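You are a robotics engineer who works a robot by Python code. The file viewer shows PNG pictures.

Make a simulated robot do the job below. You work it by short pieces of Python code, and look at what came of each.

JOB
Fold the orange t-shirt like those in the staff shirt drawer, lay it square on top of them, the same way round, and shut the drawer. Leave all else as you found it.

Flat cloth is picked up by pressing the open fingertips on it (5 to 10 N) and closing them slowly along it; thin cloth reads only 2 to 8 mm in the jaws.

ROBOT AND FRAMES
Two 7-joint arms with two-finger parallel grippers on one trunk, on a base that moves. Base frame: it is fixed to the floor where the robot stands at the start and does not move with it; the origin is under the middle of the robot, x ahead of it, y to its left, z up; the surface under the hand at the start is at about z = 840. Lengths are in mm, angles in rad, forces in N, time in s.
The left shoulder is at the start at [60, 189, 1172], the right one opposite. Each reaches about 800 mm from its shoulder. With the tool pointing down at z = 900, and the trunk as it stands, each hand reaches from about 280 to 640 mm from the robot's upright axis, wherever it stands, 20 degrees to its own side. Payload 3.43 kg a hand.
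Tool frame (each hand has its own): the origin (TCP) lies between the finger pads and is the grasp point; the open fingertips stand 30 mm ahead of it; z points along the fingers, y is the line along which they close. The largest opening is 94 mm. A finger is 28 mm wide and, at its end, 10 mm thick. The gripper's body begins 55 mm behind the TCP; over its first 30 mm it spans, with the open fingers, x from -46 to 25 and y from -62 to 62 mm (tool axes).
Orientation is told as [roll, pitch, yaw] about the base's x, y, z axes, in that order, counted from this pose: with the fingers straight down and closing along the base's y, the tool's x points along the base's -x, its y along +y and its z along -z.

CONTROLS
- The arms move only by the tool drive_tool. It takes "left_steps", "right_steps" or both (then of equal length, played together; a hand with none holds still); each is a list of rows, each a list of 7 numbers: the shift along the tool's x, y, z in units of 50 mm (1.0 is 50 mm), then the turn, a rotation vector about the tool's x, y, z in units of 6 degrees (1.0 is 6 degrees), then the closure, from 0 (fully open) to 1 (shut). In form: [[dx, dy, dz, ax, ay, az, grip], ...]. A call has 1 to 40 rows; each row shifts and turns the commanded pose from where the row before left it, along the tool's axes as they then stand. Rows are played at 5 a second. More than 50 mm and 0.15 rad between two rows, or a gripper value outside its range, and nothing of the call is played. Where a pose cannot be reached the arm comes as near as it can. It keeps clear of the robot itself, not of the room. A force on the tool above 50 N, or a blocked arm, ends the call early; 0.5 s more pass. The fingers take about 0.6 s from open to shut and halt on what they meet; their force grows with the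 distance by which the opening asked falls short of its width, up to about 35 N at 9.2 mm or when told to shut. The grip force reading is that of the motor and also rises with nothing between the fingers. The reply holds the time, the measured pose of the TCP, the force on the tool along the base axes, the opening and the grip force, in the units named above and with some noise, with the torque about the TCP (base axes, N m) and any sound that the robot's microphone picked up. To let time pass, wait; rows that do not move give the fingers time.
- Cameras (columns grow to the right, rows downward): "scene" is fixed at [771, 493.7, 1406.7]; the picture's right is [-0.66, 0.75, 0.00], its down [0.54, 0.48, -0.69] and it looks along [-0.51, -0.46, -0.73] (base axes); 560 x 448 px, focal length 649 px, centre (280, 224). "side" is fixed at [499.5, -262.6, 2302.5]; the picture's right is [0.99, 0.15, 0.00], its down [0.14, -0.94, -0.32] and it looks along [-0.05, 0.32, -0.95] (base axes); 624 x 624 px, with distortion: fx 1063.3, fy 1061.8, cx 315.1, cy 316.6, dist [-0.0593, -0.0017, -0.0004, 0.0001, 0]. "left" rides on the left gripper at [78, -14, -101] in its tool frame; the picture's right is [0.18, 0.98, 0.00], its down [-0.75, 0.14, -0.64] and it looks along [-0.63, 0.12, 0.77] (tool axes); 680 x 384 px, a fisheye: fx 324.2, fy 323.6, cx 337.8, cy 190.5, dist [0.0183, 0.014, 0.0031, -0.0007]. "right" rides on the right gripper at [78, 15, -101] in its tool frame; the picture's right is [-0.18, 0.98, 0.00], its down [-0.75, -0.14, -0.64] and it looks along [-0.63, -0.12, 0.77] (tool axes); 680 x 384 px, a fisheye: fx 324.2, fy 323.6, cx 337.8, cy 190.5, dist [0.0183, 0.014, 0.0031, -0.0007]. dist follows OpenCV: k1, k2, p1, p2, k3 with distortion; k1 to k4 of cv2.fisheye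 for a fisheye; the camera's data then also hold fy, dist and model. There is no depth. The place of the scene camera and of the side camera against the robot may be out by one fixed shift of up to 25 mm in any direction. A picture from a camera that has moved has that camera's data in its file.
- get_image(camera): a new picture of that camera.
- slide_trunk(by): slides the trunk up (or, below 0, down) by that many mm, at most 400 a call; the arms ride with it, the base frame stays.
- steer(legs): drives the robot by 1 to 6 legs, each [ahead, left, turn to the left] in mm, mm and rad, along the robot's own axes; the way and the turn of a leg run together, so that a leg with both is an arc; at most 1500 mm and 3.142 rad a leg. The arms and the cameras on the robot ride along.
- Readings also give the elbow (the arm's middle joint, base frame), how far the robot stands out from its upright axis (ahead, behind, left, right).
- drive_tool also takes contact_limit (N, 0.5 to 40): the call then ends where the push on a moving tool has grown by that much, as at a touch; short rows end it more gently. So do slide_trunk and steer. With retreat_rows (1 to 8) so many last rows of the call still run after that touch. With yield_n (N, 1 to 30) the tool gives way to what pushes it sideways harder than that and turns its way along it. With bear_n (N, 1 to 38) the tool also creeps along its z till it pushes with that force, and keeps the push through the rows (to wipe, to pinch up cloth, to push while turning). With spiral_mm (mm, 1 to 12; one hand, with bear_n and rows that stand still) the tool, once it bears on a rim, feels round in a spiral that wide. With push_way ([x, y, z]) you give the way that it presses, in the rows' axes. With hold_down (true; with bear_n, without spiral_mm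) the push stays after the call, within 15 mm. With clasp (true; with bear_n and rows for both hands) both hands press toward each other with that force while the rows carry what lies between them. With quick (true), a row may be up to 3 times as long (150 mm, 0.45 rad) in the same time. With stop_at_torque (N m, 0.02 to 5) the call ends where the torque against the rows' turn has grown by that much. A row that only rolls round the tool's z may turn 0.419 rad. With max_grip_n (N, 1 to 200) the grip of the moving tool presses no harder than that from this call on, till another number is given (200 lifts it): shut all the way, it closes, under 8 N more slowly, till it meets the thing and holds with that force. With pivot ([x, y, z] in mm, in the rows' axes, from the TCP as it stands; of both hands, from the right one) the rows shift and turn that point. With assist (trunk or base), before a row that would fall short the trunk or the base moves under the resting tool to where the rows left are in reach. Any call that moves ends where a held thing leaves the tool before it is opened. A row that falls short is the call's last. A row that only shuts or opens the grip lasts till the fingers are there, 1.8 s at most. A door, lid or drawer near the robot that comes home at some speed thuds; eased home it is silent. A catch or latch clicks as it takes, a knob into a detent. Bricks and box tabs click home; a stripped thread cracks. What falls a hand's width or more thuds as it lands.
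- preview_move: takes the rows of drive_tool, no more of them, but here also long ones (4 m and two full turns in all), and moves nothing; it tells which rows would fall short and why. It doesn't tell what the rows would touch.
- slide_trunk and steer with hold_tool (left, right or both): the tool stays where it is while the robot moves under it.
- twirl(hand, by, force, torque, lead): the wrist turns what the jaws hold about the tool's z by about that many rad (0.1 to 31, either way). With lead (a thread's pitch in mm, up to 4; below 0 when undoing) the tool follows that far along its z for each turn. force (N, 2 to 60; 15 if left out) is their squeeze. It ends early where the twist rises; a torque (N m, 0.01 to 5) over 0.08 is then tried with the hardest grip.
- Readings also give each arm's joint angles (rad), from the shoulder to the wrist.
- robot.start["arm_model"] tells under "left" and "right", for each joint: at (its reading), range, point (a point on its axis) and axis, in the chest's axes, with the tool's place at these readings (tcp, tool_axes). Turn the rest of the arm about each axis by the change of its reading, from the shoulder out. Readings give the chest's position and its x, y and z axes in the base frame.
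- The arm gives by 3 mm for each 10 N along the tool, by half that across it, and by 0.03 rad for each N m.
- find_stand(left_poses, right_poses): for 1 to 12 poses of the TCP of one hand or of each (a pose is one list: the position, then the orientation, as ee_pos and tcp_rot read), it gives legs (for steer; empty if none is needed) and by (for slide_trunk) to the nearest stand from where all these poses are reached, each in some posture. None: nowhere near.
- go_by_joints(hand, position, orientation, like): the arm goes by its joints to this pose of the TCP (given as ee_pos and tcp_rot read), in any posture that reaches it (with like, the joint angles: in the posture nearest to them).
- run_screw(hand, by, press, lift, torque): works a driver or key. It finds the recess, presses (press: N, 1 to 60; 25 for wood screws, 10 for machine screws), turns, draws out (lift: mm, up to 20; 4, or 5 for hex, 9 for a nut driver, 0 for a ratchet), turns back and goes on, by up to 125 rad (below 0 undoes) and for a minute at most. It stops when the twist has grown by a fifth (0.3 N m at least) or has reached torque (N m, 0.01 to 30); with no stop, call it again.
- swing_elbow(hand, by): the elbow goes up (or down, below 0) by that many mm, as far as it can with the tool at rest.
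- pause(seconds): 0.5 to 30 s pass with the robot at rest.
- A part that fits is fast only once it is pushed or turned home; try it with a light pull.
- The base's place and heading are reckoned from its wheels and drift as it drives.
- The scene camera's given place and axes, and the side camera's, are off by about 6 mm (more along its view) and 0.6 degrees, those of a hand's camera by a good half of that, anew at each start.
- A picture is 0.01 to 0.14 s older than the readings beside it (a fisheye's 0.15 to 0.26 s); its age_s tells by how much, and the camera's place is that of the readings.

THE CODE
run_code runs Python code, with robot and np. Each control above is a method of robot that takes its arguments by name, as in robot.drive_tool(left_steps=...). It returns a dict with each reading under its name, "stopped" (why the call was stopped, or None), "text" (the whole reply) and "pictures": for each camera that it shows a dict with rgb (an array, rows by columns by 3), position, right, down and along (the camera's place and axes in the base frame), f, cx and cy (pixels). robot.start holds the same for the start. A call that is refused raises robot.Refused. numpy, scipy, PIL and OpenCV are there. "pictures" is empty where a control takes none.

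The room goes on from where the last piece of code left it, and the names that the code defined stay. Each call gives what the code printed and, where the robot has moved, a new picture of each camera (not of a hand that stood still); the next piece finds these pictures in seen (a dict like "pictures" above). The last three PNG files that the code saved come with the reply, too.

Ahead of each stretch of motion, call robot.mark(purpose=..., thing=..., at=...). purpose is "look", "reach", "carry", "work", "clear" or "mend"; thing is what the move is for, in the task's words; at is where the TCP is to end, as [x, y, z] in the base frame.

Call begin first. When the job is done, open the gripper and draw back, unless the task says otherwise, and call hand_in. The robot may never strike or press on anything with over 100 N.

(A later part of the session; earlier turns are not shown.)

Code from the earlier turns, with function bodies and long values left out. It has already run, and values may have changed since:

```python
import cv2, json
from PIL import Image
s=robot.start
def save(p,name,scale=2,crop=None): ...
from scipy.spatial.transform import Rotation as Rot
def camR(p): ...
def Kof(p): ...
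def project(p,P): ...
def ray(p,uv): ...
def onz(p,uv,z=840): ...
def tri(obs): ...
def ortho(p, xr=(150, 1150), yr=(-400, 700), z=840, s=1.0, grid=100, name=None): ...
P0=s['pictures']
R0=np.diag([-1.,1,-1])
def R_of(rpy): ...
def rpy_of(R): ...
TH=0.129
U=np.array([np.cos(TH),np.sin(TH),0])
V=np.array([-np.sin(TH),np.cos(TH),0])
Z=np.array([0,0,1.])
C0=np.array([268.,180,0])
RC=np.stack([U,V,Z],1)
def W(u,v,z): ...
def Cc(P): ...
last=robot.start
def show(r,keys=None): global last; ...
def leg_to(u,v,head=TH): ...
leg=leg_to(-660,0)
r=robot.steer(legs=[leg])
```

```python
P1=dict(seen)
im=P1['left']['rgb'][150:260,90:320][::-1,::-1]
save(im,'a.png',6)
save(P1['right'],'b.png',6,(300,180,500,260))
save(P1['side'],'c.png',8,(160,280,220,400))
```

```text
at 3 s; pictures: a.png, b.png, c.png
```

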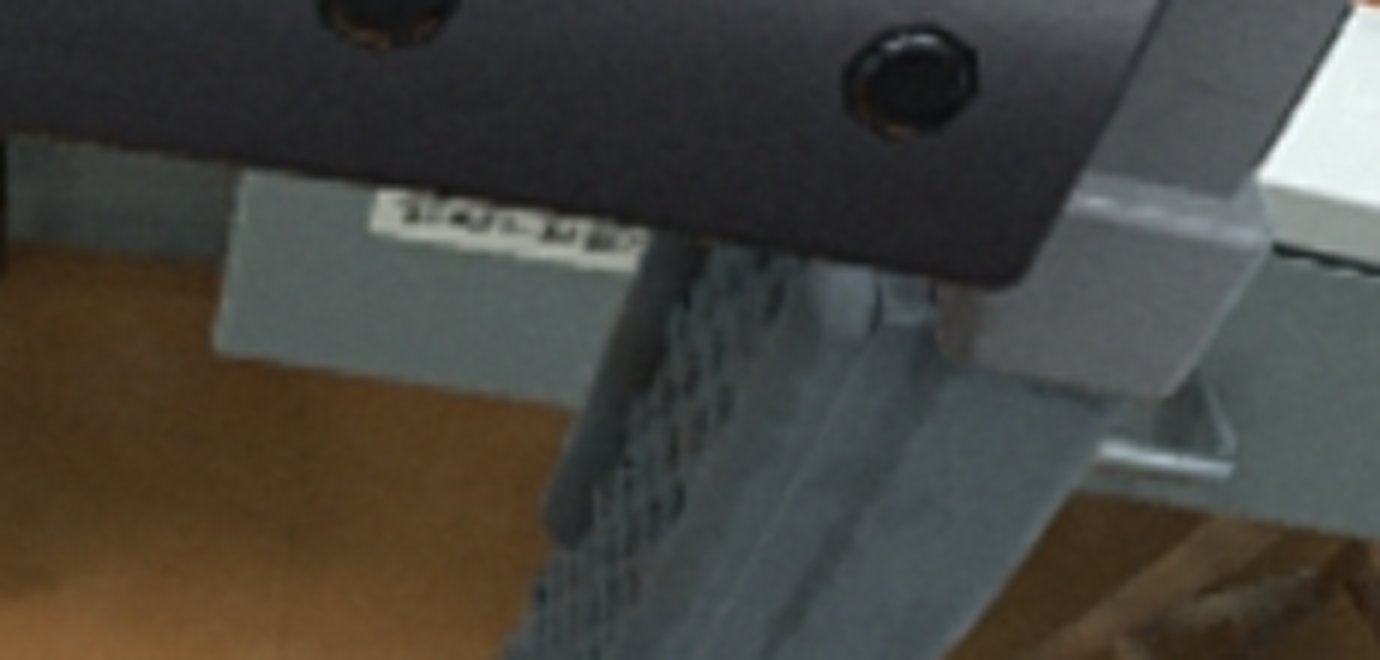

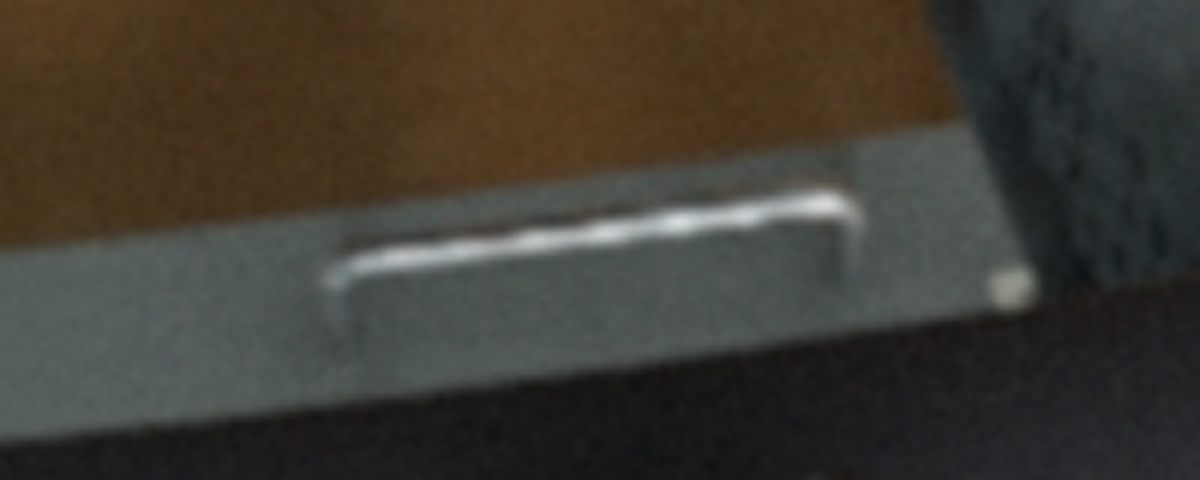

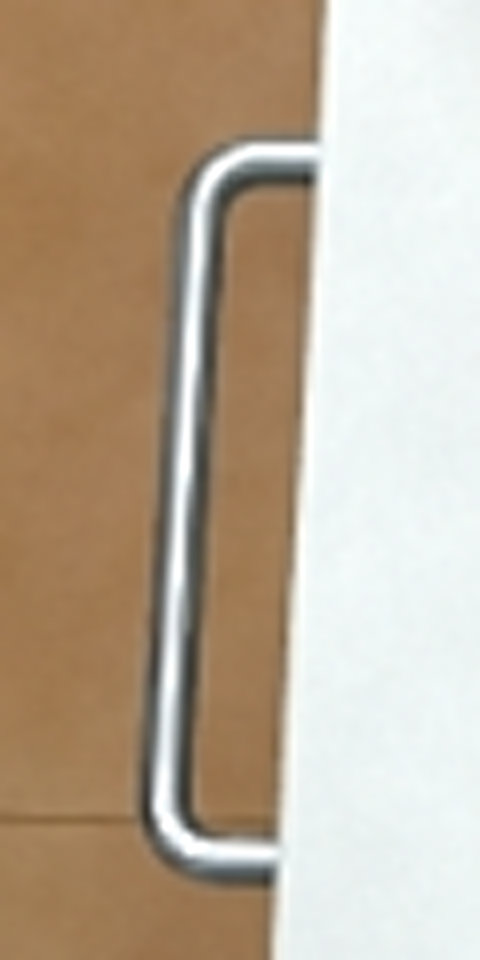

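```python
def fixside(p,off=(8,-12,0)):
    q=dict(p); q['position']=p['position']+np.array(off); return q
S=fixside(P1['side'])
for obs in ([(S,(185,300.6)),(P1['right'],(441.7,213.8))],[(S,(180.6,386.9)),(P1['right'],(355.8,225))],[(S,(180.6,386.9)),(P1['right'],(355.8,225)),(P1['left'],(114.5,181.5))],[(P1['right'],(355.8,225)),(P1['left'],(114.5,181.5))]):
    X,e=tri(obs); print(Cc(X),e)
def onu(p,uv,u):
    d=ray(p,uv); c=Cc(p['position']); d=d@RC; t=(u-c[0])/d[:,0]; return c+d*t[:,None]
print('front bottom (right cam)',onu(P1['right'],[(300,222),(460,200)],0))
print('handle feet',onu(P1['right'],[(357,238),(440,228)],0))
print('left cam: drawer corners',onu(P1['left'],[(284,201),(64,166),(30,202)],0))
print('table corner left', onz(P1['right'],[(639,218)],840)@np.eye(3), Cc(onz(P1['right'],[(647,224)],840)))
print('legs',Cc(onz(P1['right'],[(476,87),(245,84),(267,117)],0)),Cc(onz(P1['left'],[(348,103),(363,149),(150,78),(139,43)],0)))

AM=robot.start['arm_model']
def fk(h,q,links=False):
    m=AM[h]; R=np.eye(3); t=np.zeros(3); pts=[]; axs=[]
    for i in range(7):
        p=R@np.array(m['point'][i])+t; a=R@np.array(m['axis'][i]); a=a/np.linalg.norm(a)
        pts.append(p); axs.append(a)
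        Ri=Rot.from_rotvec(a*(q[i]-m['at'][i])).as_matrix()
        R=Ri@R; t=Ri@(t-p)+p
    P=R@np.array(m['tcp'])+t; RR=R@np.array(m['tool_axes']).T
    return (P,RR,np.array(pts),np.array(axs)) if links else (P,RR)
from scipy.optimize import least_squares
def ik(h,P,R,q0,wq=0.02):
    lo,hi=np.array(AM[h]['range']).T
    def f(q):
        p,r=fk(h,q); return np.r_[(p-P),200*Rot.from_matrix(r@R.T).as_rotvec(),wq*(q-q0)*10]
    s=least_squares(f,np.clip(q0,lo+.02,hi-.02),bounds=(lo+0.01,hi-0.01))
    e=f(s.x); return s.x,np.linalg.norm(e[:3]),np.linalg.norm(e[3:6])/200
for h in ('left','right'):
    p,r_=fk(h,last[h+'_joint angles']); A=np.array(last['chest axes']).T
    print(A@p+last['chest position'],last[h+'_ee_pos'])
```

```text
[-34.3  72.  753.1] [4.1, 4.1]
[-32.1 -65.6 749. ] [4.0, 4.0]
[-34.4 -66.6 748. ] [2.7, 6.1, 4.7]
[-45.5 -60.2 759.2] [3.6, 3.6]
front bottom (right cam) [[  -0.  -167.6  694.6]
 [   0.   125.6  693.8]]
handle feet [[  0.  -64.4 750.1]
 [  0.   74.5 753.1]]
left cam: drawer corners [[   0.   248.2  683.4]
 [   0.  -258.4  686.7]
 [   0.  -261.9  807.8]]
table corner left [[181.2 584.5 840. ]] [[-11.3 446.4 840. ]]
legs [[  96.5  411.5    0. ]
 [ -58.5 -437.7    0. ]
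 [  92.4 -396.2    0. ]] [[  74.7  404.3    0. ]
 [ 266.4  508.7    0. ]
 [  78.3 -401.2    0. ]
 [ -67.1 -441.2    0. ]]
[-108.1  421.3 1042.9] [-106.7, 422.0, 1042.0]
[ -49.5  102.  1010.7] [-48.5, 102.8, 1010.0]
at 3 s; pictures: none, as the robot has not moved
```

```python
from scipy.interpolate import PchipInterpolator, CubicSpline
from scipy.spatial.transform import Slerp
G={'left':0.0,'right':0.0}
def pose(h,r=None):
    r=r or last
    return np.array(r[h+'_ee_pos'],float),R_of(r[h+'_tcp_rot'])
def Rax(z,y):
    "tool axes from z and y given in table axes (u,v,z)"
    z=RC@np.array(z,float); z/=np.linalg.norm(z); y=RC@np.array(y,float); y-=z*(y@z); y/=np.linalg.norm(y)
    return np.stack([np.cross(y,z),y,z],1)
def rows_of(start,poses):
    P,R=start; out=[]
    for p,r,g in poses:
        out.append([float(a) for a in np.r_[R.T@(p-P)/50,Rot.from_matrix(R.T@r).as_rotvec()/np.radians(6),np.clip(g,0,1)]]); P,R=p,r
    return out
def dense(wps,N=600):
    P=np.array([w[0] for w in wps],float); Rs=Rot.from_matrix([w[1] for w in wps]); g=np.array([w[2] for w in wps],float)
    d=[max(np.linalg.norm(P[i+1]-P[i]),300*(Rs[i].inv()*Rs[i+1]).magnitude(),1e-3) for i in range(len(P)-1)]
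    t=np.r_[0,np.cumsum(d)]; t/=t[-1]
    f=PchipInterpolator(t,P@RC) if len(P)>2 else (lambda s: (P[0]+np.outer(s,P[1]-P[0]))@RC)
    sl=Slerp(t,Rs)
    return lambda s:(f(s)@RC.T,sl(np.clip(s,0,1)).as_matrix(),np.interp(s,t,g))
def ease(n,a=0.25):
    s=(np.arange(n)+0.5)/n; v=np.minimum(1,np.minimum(s,1-s)/a*0.75+0.25) if a>0 else np.ones(n)
    c=np.cumsum(v); return c/c[-1]
def plan(goals,step=40,rstep=0.135,n=None,a=0.2,starts=None):
    "goals: {hand:[(P,R,g),...]} -> rows for each hand, of equal length"
    st={h:(starts or {}).get(h) or pose(h) for h in goals}
    F={h:dense([(st[h][0],st[h][1],G[h])]+list(w)) for h,w in goals.items()}
    for m in ([n] if n else range(1,200)):
        out={}; ok=True
        for h in goals:
            P,R,g=F[h](ease(m,a)); out[h]=rows_of(st[h],list(zip(P,R,g)))
            A=np.array(out[h])
            if np.linalg.norm(A[:,:3],axis=1).max()*50>step or np.linalg.norm(A[:,3:6],axis=1).max()*np.radians(6)>rstep: ok=False
        if ok or n: return out
def drive(rows,quiet=False,**kw):
    n=len(next(iter(rows.values())))
    for i in range(0,n,40):
        r=robot.drive_tool(**{h+'_steps':w[i:i+40] for h,w in rows.items()},**kw)
        for h,w in rows.items(): G[h]=w[i:i+40][-1][6]
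        if r['stopped']: break
    global last
    if quiet and not r['stopped']: last=r
    else: show(r)
    return r
def prev(rows):
    r=robot.preview_move(**{h+'_steps':w for h,w in rows.items()}); print(r['text']); return r
def gw(w): return 1-w/94.
def chestT(r=None):
    r=r or last
    return np.array(r['chest position'],float),np.array(r['chest axes'],float).T
def ikw(h,P,R,q0=None,chest=None):
    c,A=chest or chestT()
    return ik(h,A.T@(P-c),A.T@R,np.array(last[h+'_joint angles']) if q0 is None else q0)
np.set_printoptions(precision=2,suppress=True)
a=np.radians(22)
for sgn in (1,-1):
    RH=Rax([np.cos(a),0,-np.sin(a)],[sgn*np.sin(a),0,sgn*np.cos(a)])
    print('tool x in table axes',RH[:,0]@RC)
    q=None
    for u in (-110,-46,-150,-250,-300,-350,-400):
        q,e1,e2=ikw('right',W(u,-20,756),RH,q); print(u,q,round(e1,1),round(e2,3))
    rows=plan({'right':[(W(-130,-20,790),RH,gw(45)),(W(-46,-20,756),RH,gw(45))]})
    rr=rows['right']+[[*(RH.T@(-U*40)/50),0,0,0,1] for i in range(10)]
    print(len(rows['right'])); prev({'right':[[float(x) for x in w] for w in rr]})
```

```text
tool x in table axes [0. 1. 0.]
-110 [-0.5   1.44  0.53  1.06  0.52 -1.09  1.51] 0.0 0.0
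-46 [-0.42  1.58  0.37  0.87  0.51 -0.9   1.41] 0.0 0.0
-150 [-0.56  1.39  0.6   1.16  0.56 -1.19  1.58] 0.0 0.0
-250 [-0.78  1.32  0.76  1.31  0.73 -1.37  1.76] 0.0 0.0
-300 [-0.95  1.31  0.82  1.36  0.87 -1.41  1.86] 0.0 0.0
-350 [-1.18  1.32  0.86  1.39  1.06 -1.38  1.97] 0.0 0.0
-400 [-1.45  1.32  0.88  1.41  1.29 -1.28  2.06] 0.0 0.0
20
right hand would fall short: row 8, 9, 10, 11, 12, 13, 14, 15, 16, 27, 28, 29, 30 (row 8: joint 2, 3, 5 at its end (1 is at the shoulder); short by 8.0 mm and 0.052 rad; another posture of the arm reaches the last pose; with assist the robot looks for a place from which the rows are in reach)
tool x in table axes [-0. -1.  0.]
-110 [-0.5   1.29  1.02  0.56 -2.56  0.95  1.41] 0.0 0.0
-46 [-0.42  1.48  0.77  0.44 -2.57  0.78  1.31] 0.0 0.0
-150 [-0.56  1.18  1.35  0.32 -2.49  0.95  1.39] 0.0 0.0
-250 [-0.75  0.95  1.65  0.37 -2.28  0.95  1.41] 13.4 0.119
-300 [-0.9   0.83  1.65  0.59 -2.15  0.95  1.48] 16.0 0.202
-350 [-1.09  0.76  1.65  0.75 -1.98  0.95  1.55] 14.3 0.253
-400 [-1.35  0.74  1.65  0.86 -1.78  0.95  1.66] 10.0 0.265
20
right hand would fall short: row 24, 25, 26, 27, 28, 29, 30 (row 24: the arm would meet the robot's body; short by 38.0 mm and 0.0 rad; the last pose is in reach with the trunk moved by -100.0 mm; with assist the robot looks for a place from which the rows are in reach)
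at 3 s; pictures: scene, side
```

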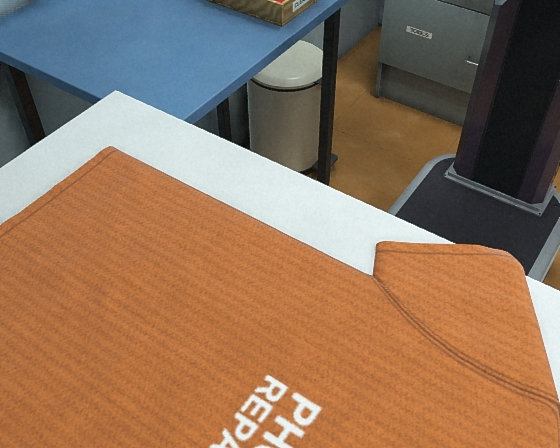

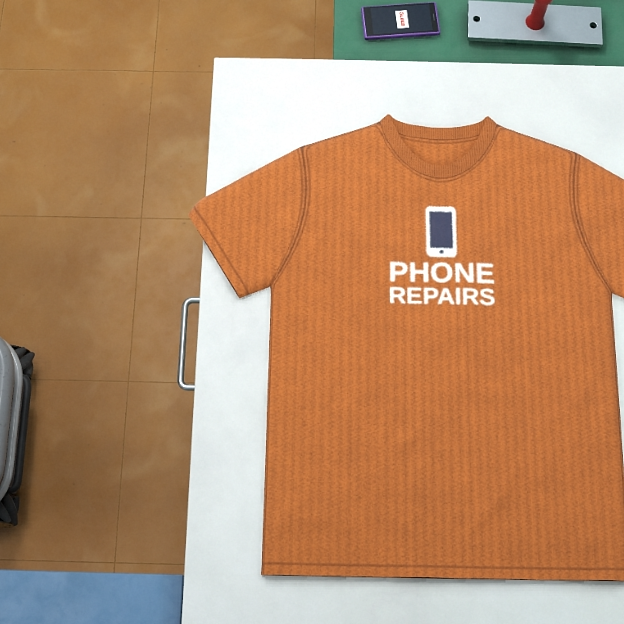

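```python
def fkw(h,q,chest=None):
    c,A=chest or chestT(); p,r=fk(h,q); return A@p+c,A@r
def jway(h,q1,g1,k=8,q0=None):
    q0=np.array(last[h+'_joint angles']) if q0 is None else q0
    return [(*fkw(h,q0+(q1-q0)*s),G[h]+(g1-G[h])*s) for s in np.linspace(0,1,k+1)[1:]]
for deg in (30,38):
    a=np.radians(deg)
    RH=Rax([np.cos(a),0,-np.sin(a)],[np.sin(a),0,np.cos(a)])
    Pg=W(-46,-25,751+12*np.tan(a)); Pp=Pg-RH[:,2]*70
    q1,e1,e2=ikw('right',Pp,RH); print(q1,e1,e2)
    wp=jway('right',q1,gw(44)); 
    for w in wp: print(Cc(w[0]))
    rows=plan({'right':wp+[(Pg,RH,gw(44))]})
    rr=rows['right']+[[*(RH.T@(-U*40)/50),0,0,0,1] for i in range(11)]
    print(len(rows['right'])); prev({'right':[[float(x) for x in w] for w in rr]})
```

```text
[-0.47  1.21  0.59  1.21  0.51 -0.93  1.5 ] 0.00024993288004935676 2.9073712452730242e-06
[-283.05  -10.5   980.14]
[-242.91    9.08  949.69]
[-205.68   21.48  919.69]
[-172.62   26.28  890.54]
[-145.04   23.46  862.71]
[-124.17   13.41  836.77]
[-111.08   -3.11  813.31]
[-106.62  -25.02  792.94]
18
right hand would fall short: row 26, 27, 28, 29 (row 26: the arm would meet the robot's body; short by 30.0 mm and 0.0 rad; another posture of the arm reaches the last pose; with assist the robot looks for a place from which the rows are in reach)
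[-0.44  1.13  0.56  1.26  0.53 -0.73  1.45] 0.00022856509524402988 2.547459236170109e-06
[-286.49  -13.08  983.55]
[-249.02    4.63  956.18]
[-213.44   16.01  928.81]
[-180.83   20.7   901.71]
[-152.27   18.59  875.2 ]
[-128.84    9.9   849.67]
[-111.52   -4.89  825.6 ]
[-101.16  -25.01  803.49]
18
right hand would fall short: row 26, 27, 28, 29 (row 26: the arm would meet the robot's body; short by 20.0 mm and 0.0 rad; the last pose is in reach with the trunk moved by -50.0 mm; with assist the robot looks for a place from which the rows are in reach)
at 3 s; pictures: scene, side
```

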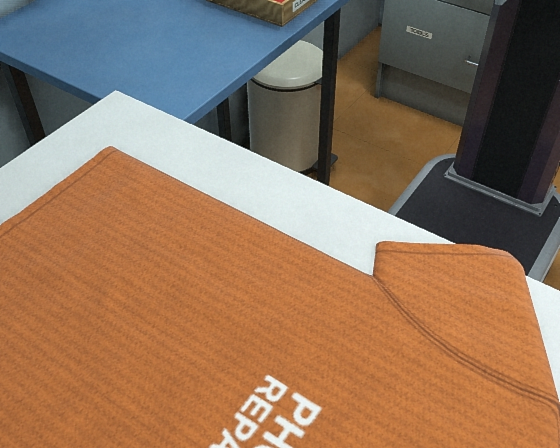

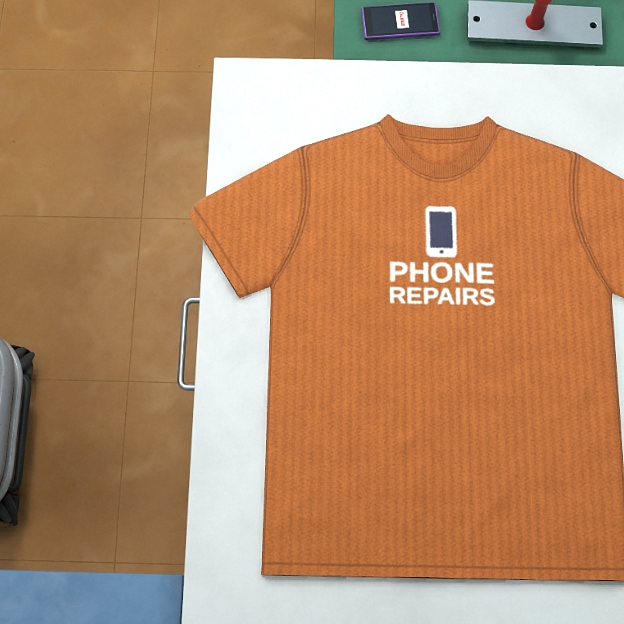

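```python
a=np.radians(30)
RH=Rax([np.cos(a),0,-np.sin(a)],[np.sin(a),0,np.cos(a)])
Pg=W(-46,-15,751+12*np.tan(a)); Pp=Pg-RH[:,2]*55
q1,e1,e2=ikw('right',Pp,RH)
wp=jway('right',q1,gw(40)); wp[-1]=(Pp,RH,gw(40))
robot.mark(purpose='reach',thing='staff shirt drawer handle',at=Pg.tolist())
r=drive(plan({'right':wp}))
```

```text
t 7.1 stopped: None | base [-395.8, 92.1, 0.135] chest [-394.9, 94.4, 1168.9]
  left uvz [-339.95  288.23 1041.8 ] rot [-0.006, 0.009, 0.136] F [0.0, 0.0, -0.1] w 94.1 g 0.1 q [0.353, 0.124, 0.288, 2.169, 0.002, 0.569, -0.349]
  right uvz [-93.63 -15.18 786.6 ] rot [1.045, 0.002, -1.44] F [0.0, 0.6, 0.3] w 40.0 g 0.0 q [-0.471, 1.194, 0.677, 1.061, 0.541, -0.864, 1.45]
  > right joints allow a turn about the tool's z of: [1.571, -4.363]
at 7 s; pictures: scene, right, side
```

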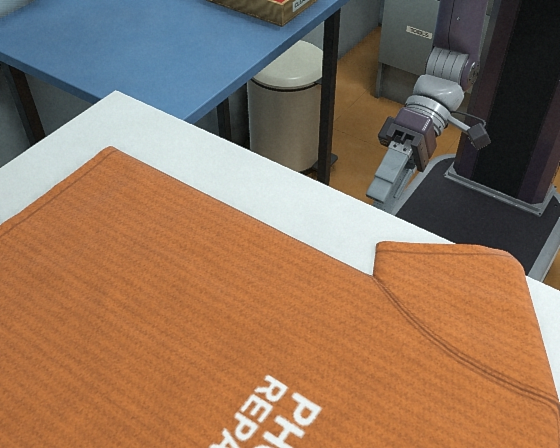

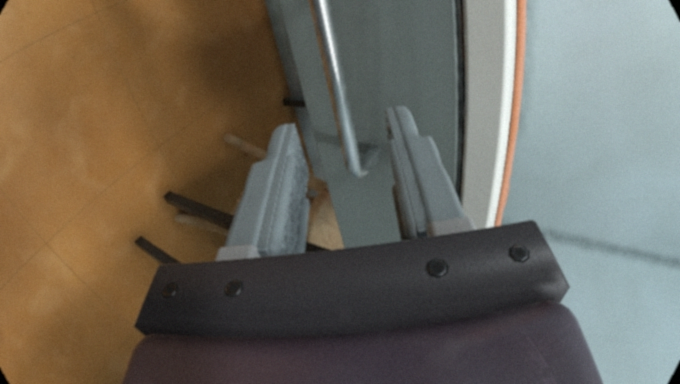

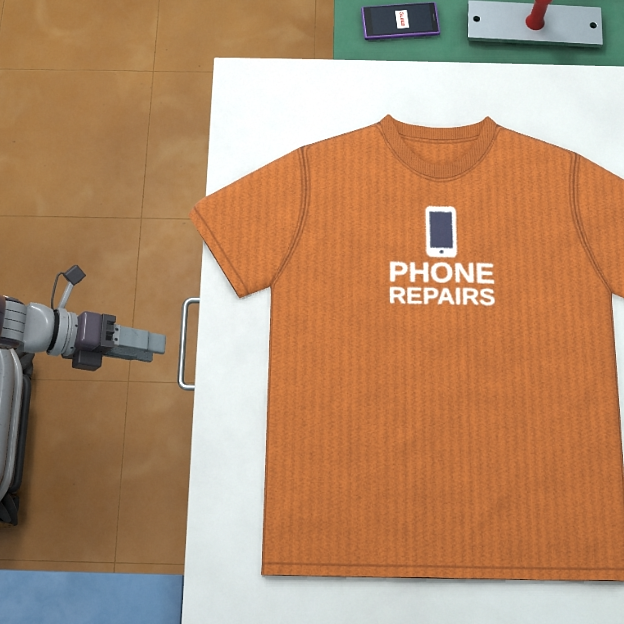

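```python
P2=dict(seen)
def overlay(p,pts,name,scale=3,crop=None,col=(255,0,0)):
    crop=crop or (0,0,p['rgb'].shape[1],p['rgb'].shape[0])
    im=cv2.resize(np.ascontiguousarray(p['rgb'][crop[1]:crop[3],crop[0]:crop[2]]),None,fx=scale,fy=scale,interpolation=cv2.INTER_CUBIC)
    for q in project(p,np.array(pts)):
        cv2.circle(im,(int((q[0]-crop[0]+.5)*scale),int((q[1]-crop[1]+.5)*scale)),3,col,-1)
    Image.fromarray(im).save(name)
P,R=pose('right')
tips=[P+R@np.array([x,y,30]) for x in (-14,14) for y in (-30,-20,20,30)]
bar=[W(-34,v,751) for v in range(-66,73,23)]+[W(0,-66,751),W(0,72,751)]+[W(0,v,840) for v in range(-200,100,50)]
overlay(P2['right'],tips+bar,'a.png',3,(200,0,560,260))
overlay(fixside(P2['side']),tips+bar,'b.png',6,(60,260,240,420))
overlay(P2['scene'],tips+bar+[W(0,-443,840)],'c.png',2)
```

```text
at 7 s; pictures: a.png, b.png, c.png
```

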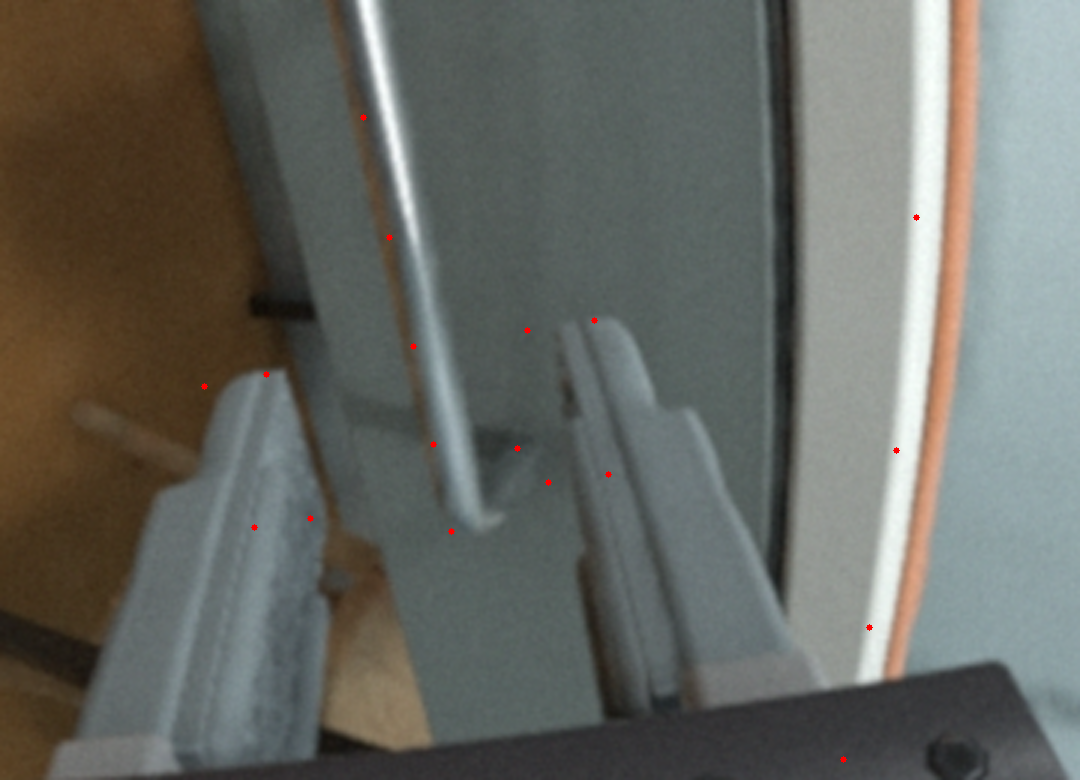

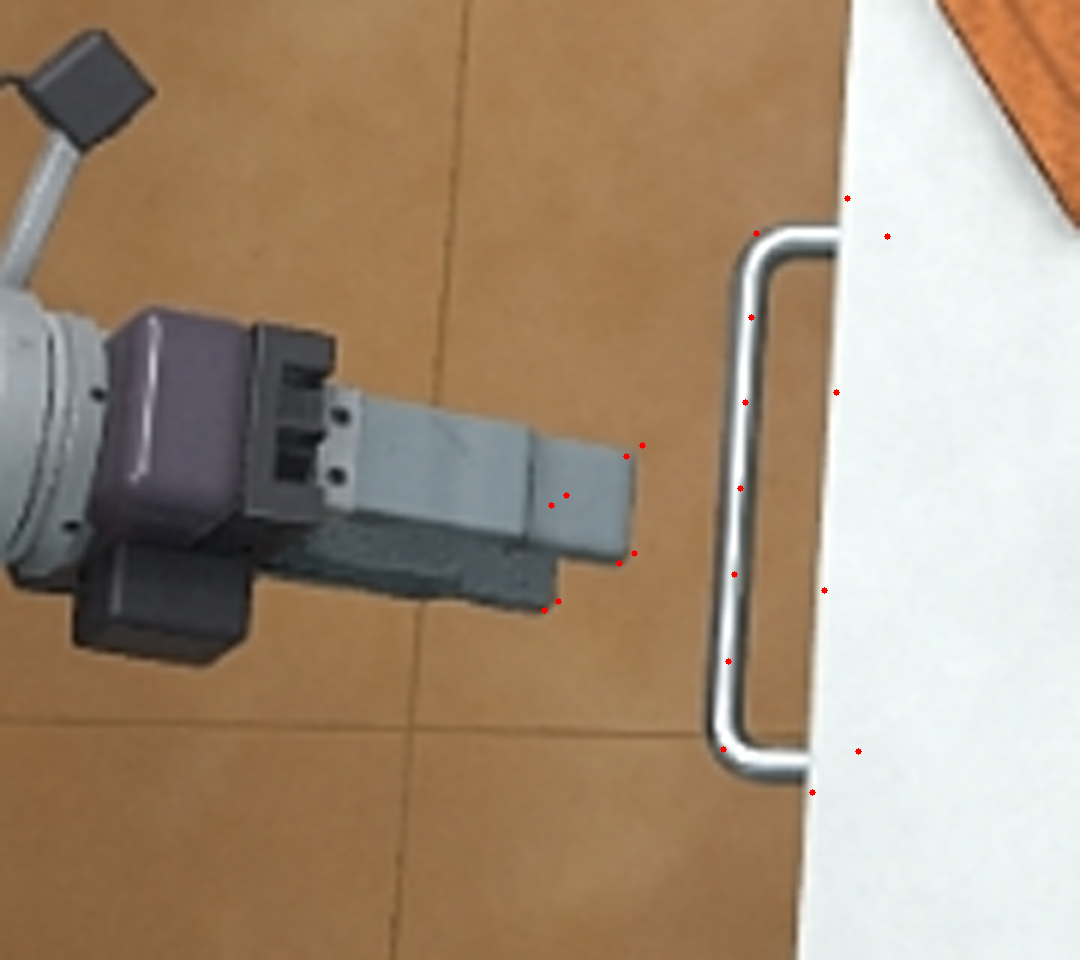

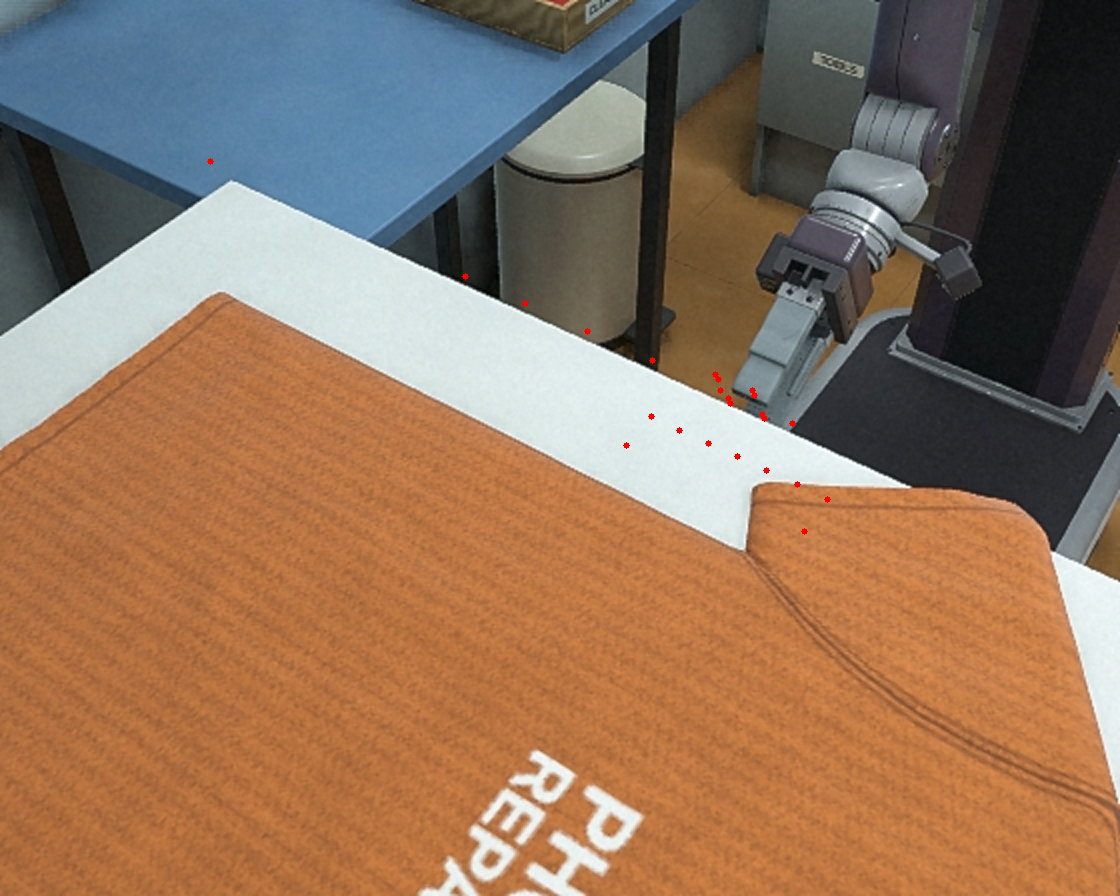

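```python
Pg=W(-45,-15,758)
rows=plan({'right':[(Pg,RH,gw(40))]},step=18)
rows['right']+=[[0,0,0,0,0,0,1.0]]
r=drive(rows)
if not r['stopped'] and r['right_width']>4:
    Pe=W(-335,-15,758)
    robot.mark(purpose='work',thing='staff shirt drawer',at=Pe.tolist())
    r=drive(plan({'right':[(Pe,RH,1.0)]},step=24,a=0.3),yield_n=8)
```

```text
t 8.8 stopped: None | base [-395.8, 92.1, 0.135] chest [-394.6, 94.6, 1168.8]
  left uvz [-339.93  288.33 1041.7 ] rot [-0.006, 0.011, 0.136] F [0.1, 0.1, -0.3] w 94.1 g 0.0 q [0.353, 0.122, 0.288, 2.171, 0.002, 0.569, -0.349]
  right uvz [-45.37 -14.69 757.  ] rot [1.044, -0.002, -1.438] F [-1.2, 2.7, 0.3] w 9.7 g 35.1 q [-0.421, 1.435, 0.506, 0.831, 0.564, -0.717, 1.344]
  > right joints allow a turn about the tool's z of: [1.745, -4.363]
t 12.8 stopped: None | base [-395.8, 92.1, 0.135] chest [-393.7, 94.0, 1169.2]
  left uvz [-339.32  287.64 1041.4 ] rot [-0.004, 0.011, 0.136] F [0.0, -0.3, -0.2] w 94.1 g 0.1 q [0.353, 0.133, 0.272, 2.18, 0.002, 0.565, -0.349]
  right uvz [-319.65  -15.51  758.8 ] rot [1.061, -0.009, -1.448] F [15.4, -4.7, 7.5] w 9.7 g 34.6 q [-1.014, 1.253, 0.745, 1.546, 0.888, -1.299, 1.918]
  > right hand out of reach, approached as far as the arm can: row 15 (row 15: the arm would meet the robot's body; short by 2.0 mm and 0.0 rad)
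  > right joints allow a turn about the tool's z of: [0.175, -4.887]
at 13 s; pictures: scene, right, side
```

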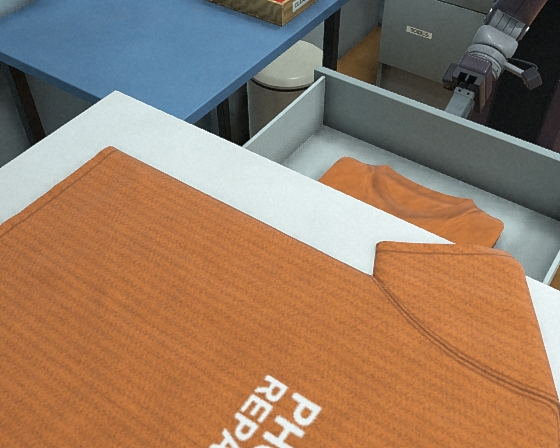

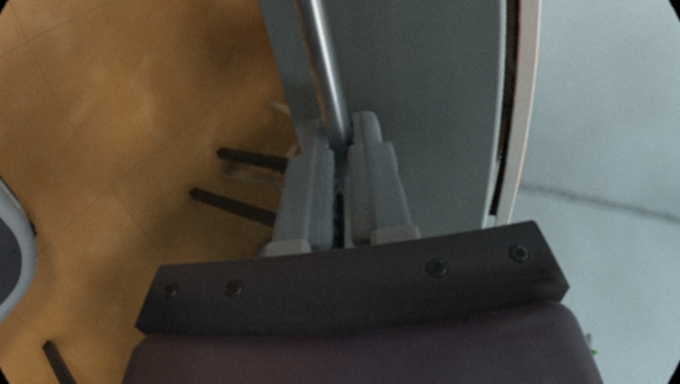

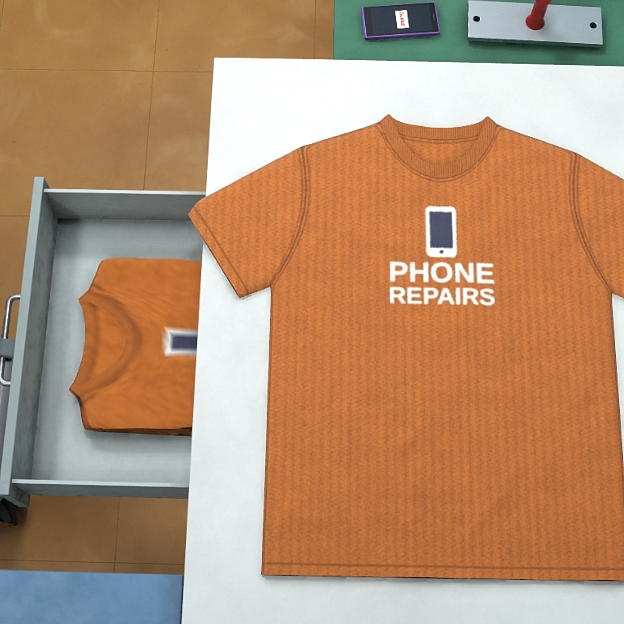

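```python
P3=dict(seen)
r=robot.get_image(camera='left'); P3['left']=r['pictures']['left']
save(P3['left'],'a.png',2)
save(P3['side'],'b.png',4,(0,160,240,520))
save(P3['scene'],'c.png',4,(230,50,560,300))
```

```text
at 13 s; pictures: a.png, b.png, c.png
```

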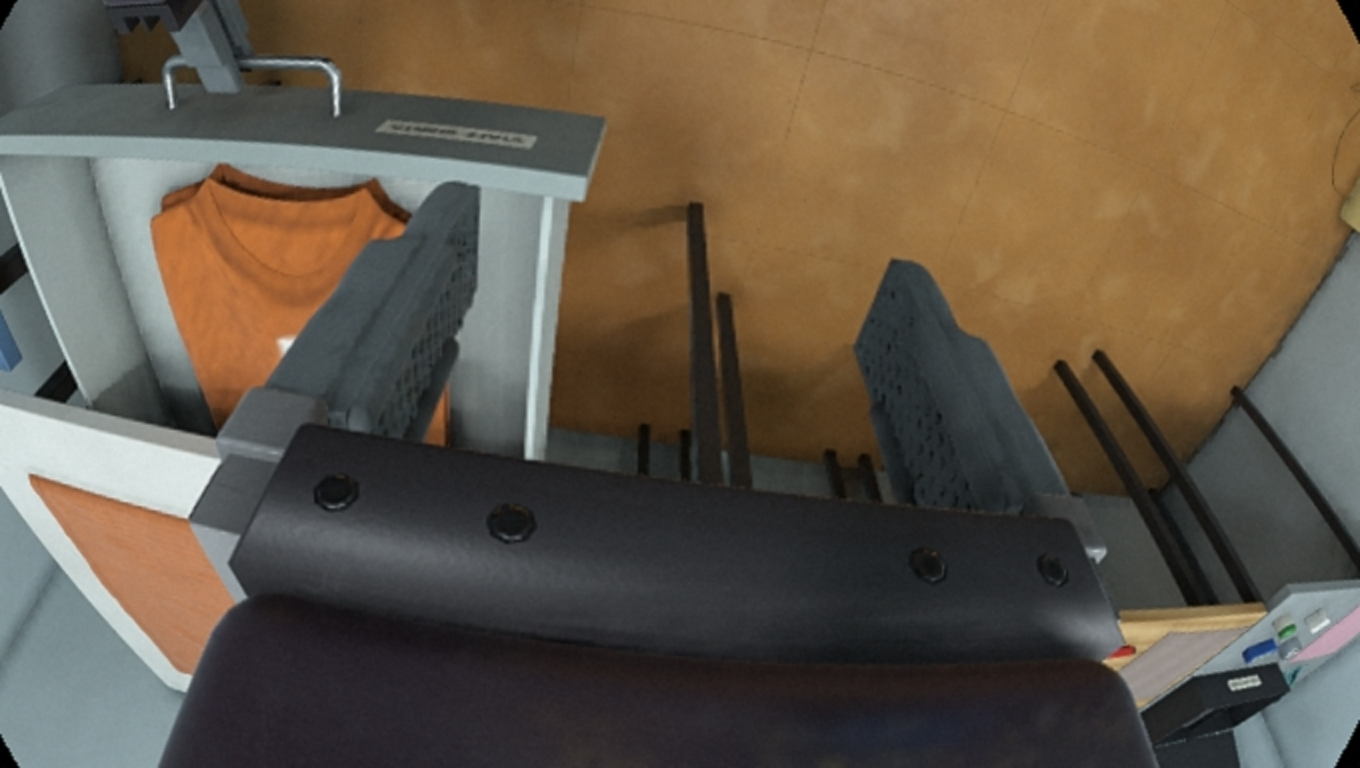

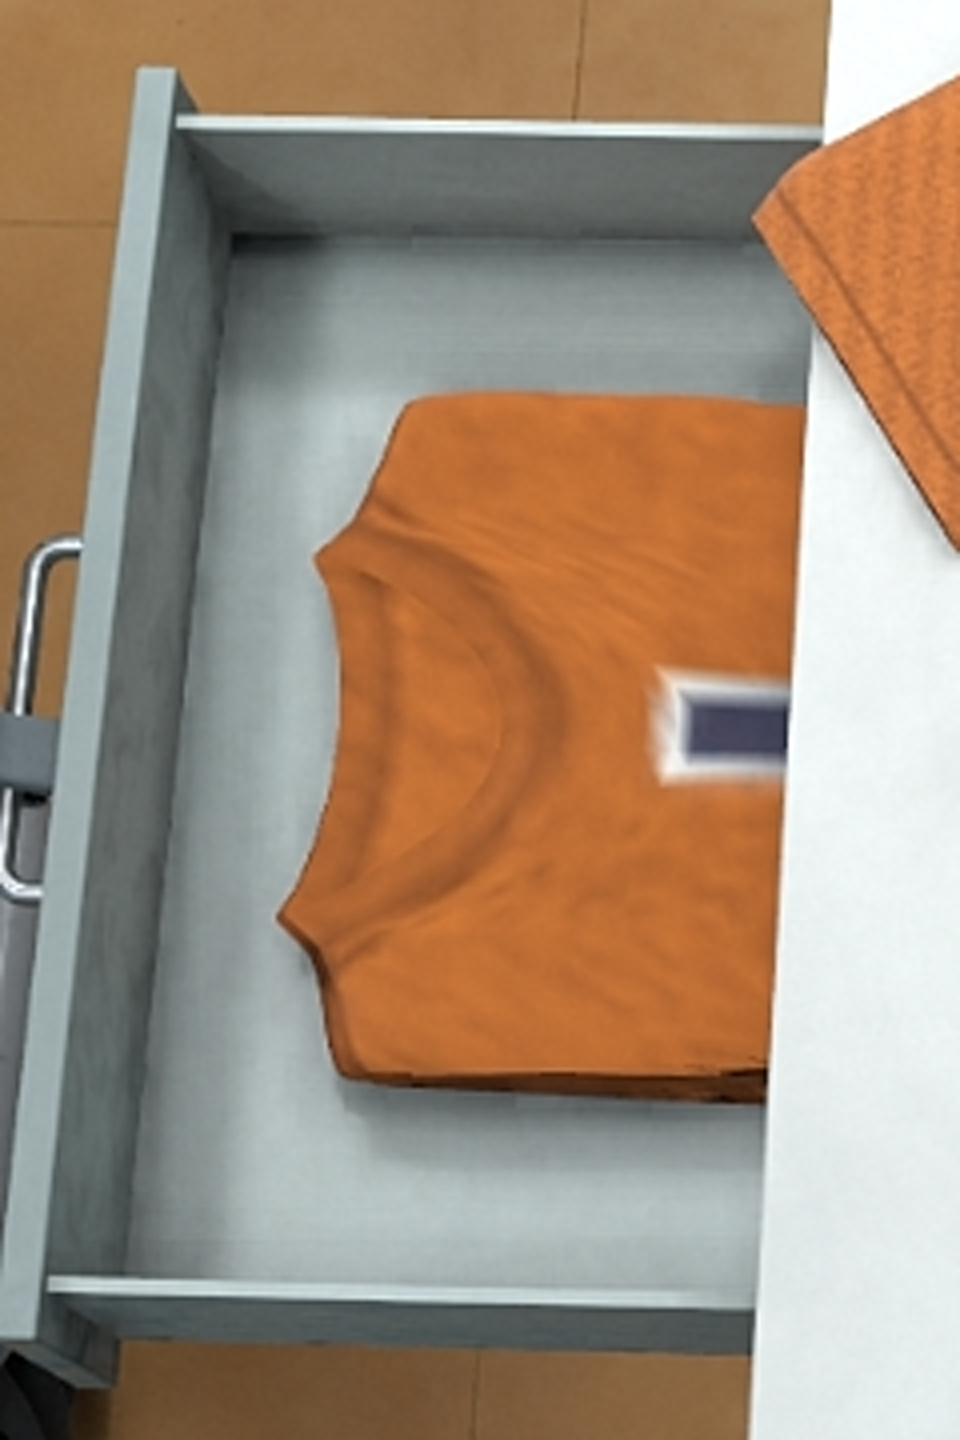

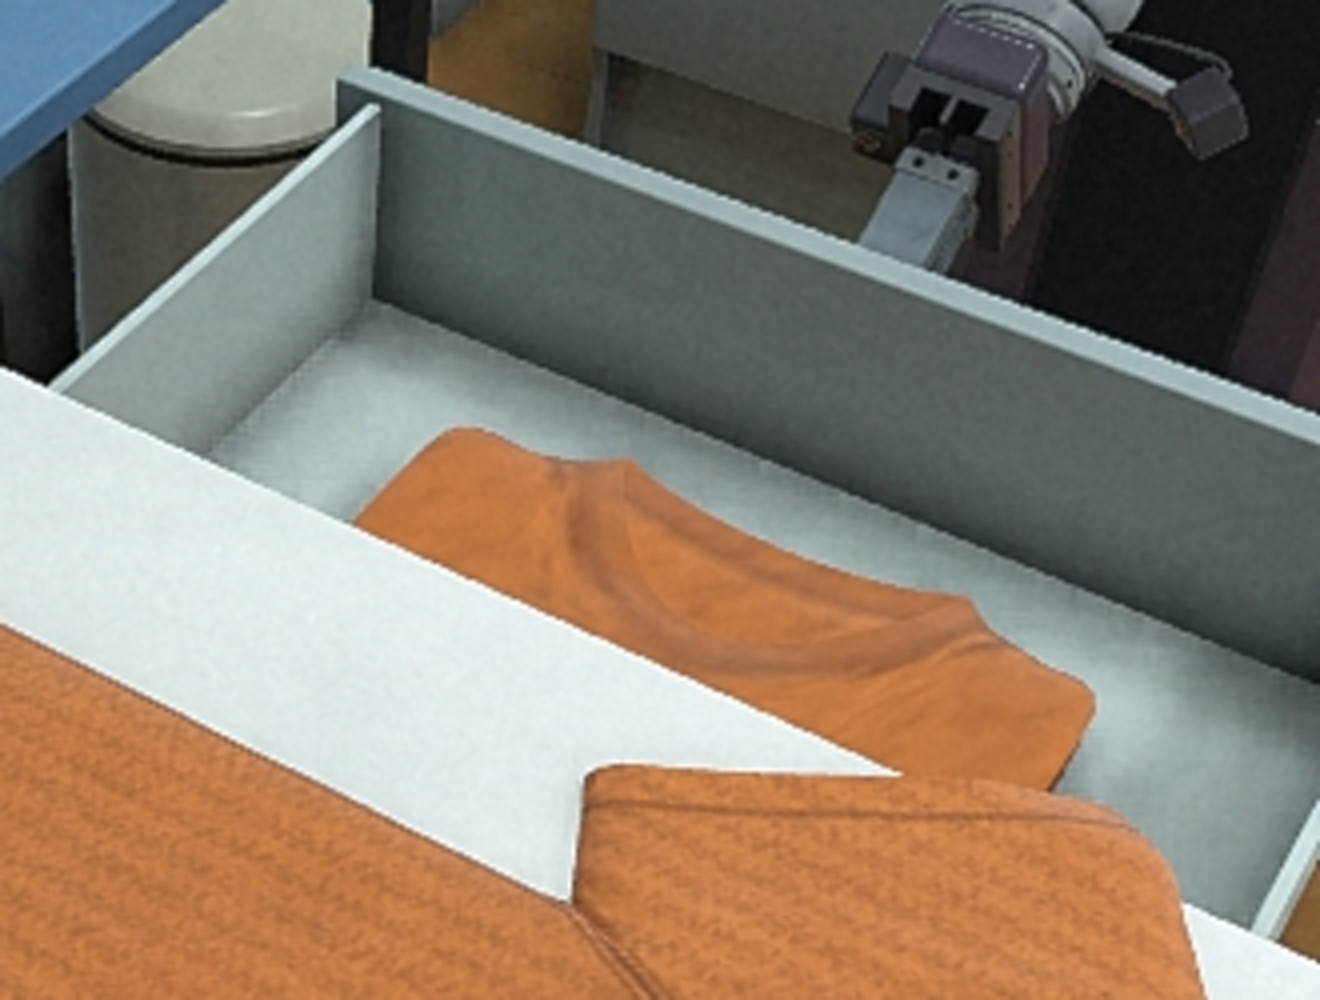

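```python
robot.mark(purpose='work',thing='staff shirt drawer',at=W(-490,-15,758).tolist())
r=robot.steer(legs=[[-170,0,0]],contact_limit=14); show(r)
r=robot.get_image(camera='left'); P4={'left':r['pictures']['left']}
```

```text
t 17.3 stopped: stopped in leg 1: the force on the tool changed by as much as was asked; the commanded pose now lies on the row's line, as far along as the tool got | base [-544.8, 71.8, 0.128] chest [-542.2, 75.4, 1169.2]
  left uvz [-488.35  288.42 1042.  ] rot [-0.006, 0.009, 0.136] F [0.2, -0.1, -0.1] w 94.1 g 0.2 q [0.353, 0.134, 0.271, 2.178, 0.002, 0.567, -0.349]
  right uvz [-467.1   -14.93  758.9 ] rot [1.063, -0.012, -1.447] F [0.5, -1.3, 0.1] w 9.7 g 34.9 q [-1.007, 1.253, 0.744, 1.543, 0.883, -1.299, 1.909]
  > stopped in leg 1: the force on the tool changed by as much as was asked; the commanded pose now lies on the row's line, as far along as the tool got
at 17 s; pictures: scene, right, left, side
```

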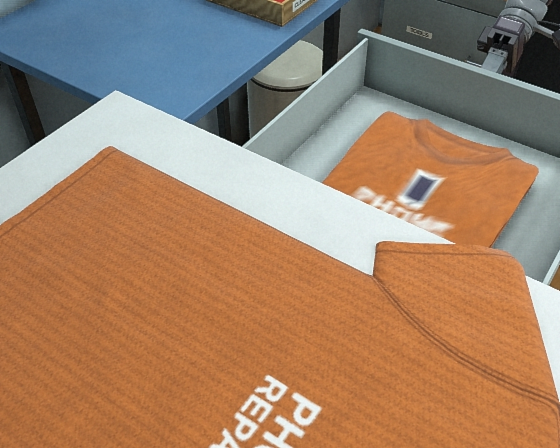

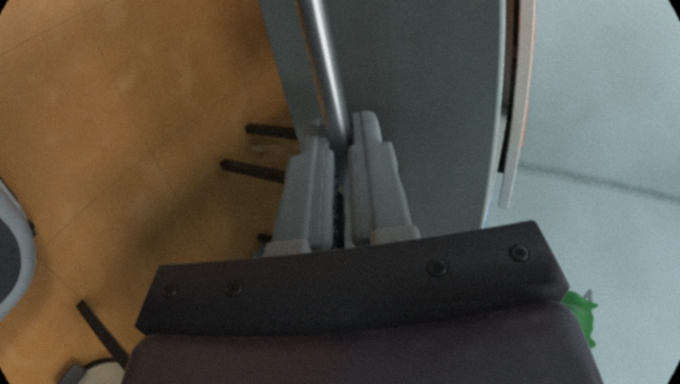

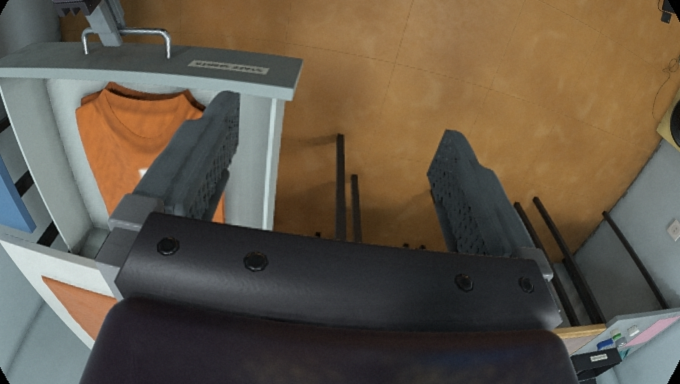

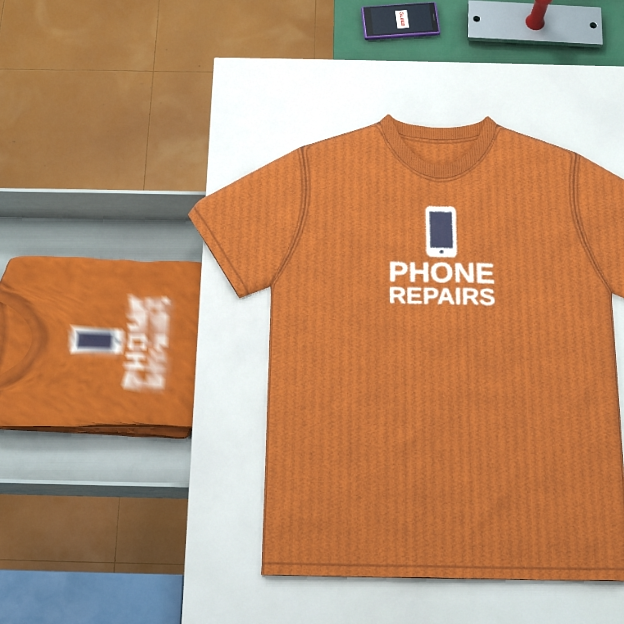

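```python
P4=dict(seen)
save(P4['side'],'a.png',5,(0,170,240,510))
save(P4['left'],'b.png',5,(0,30,310,300))
save(P4['scene'],'c.png',5,(260,20,560,290))
```

```text
at 17 s; pictures: a.png, b.png, c.png
```

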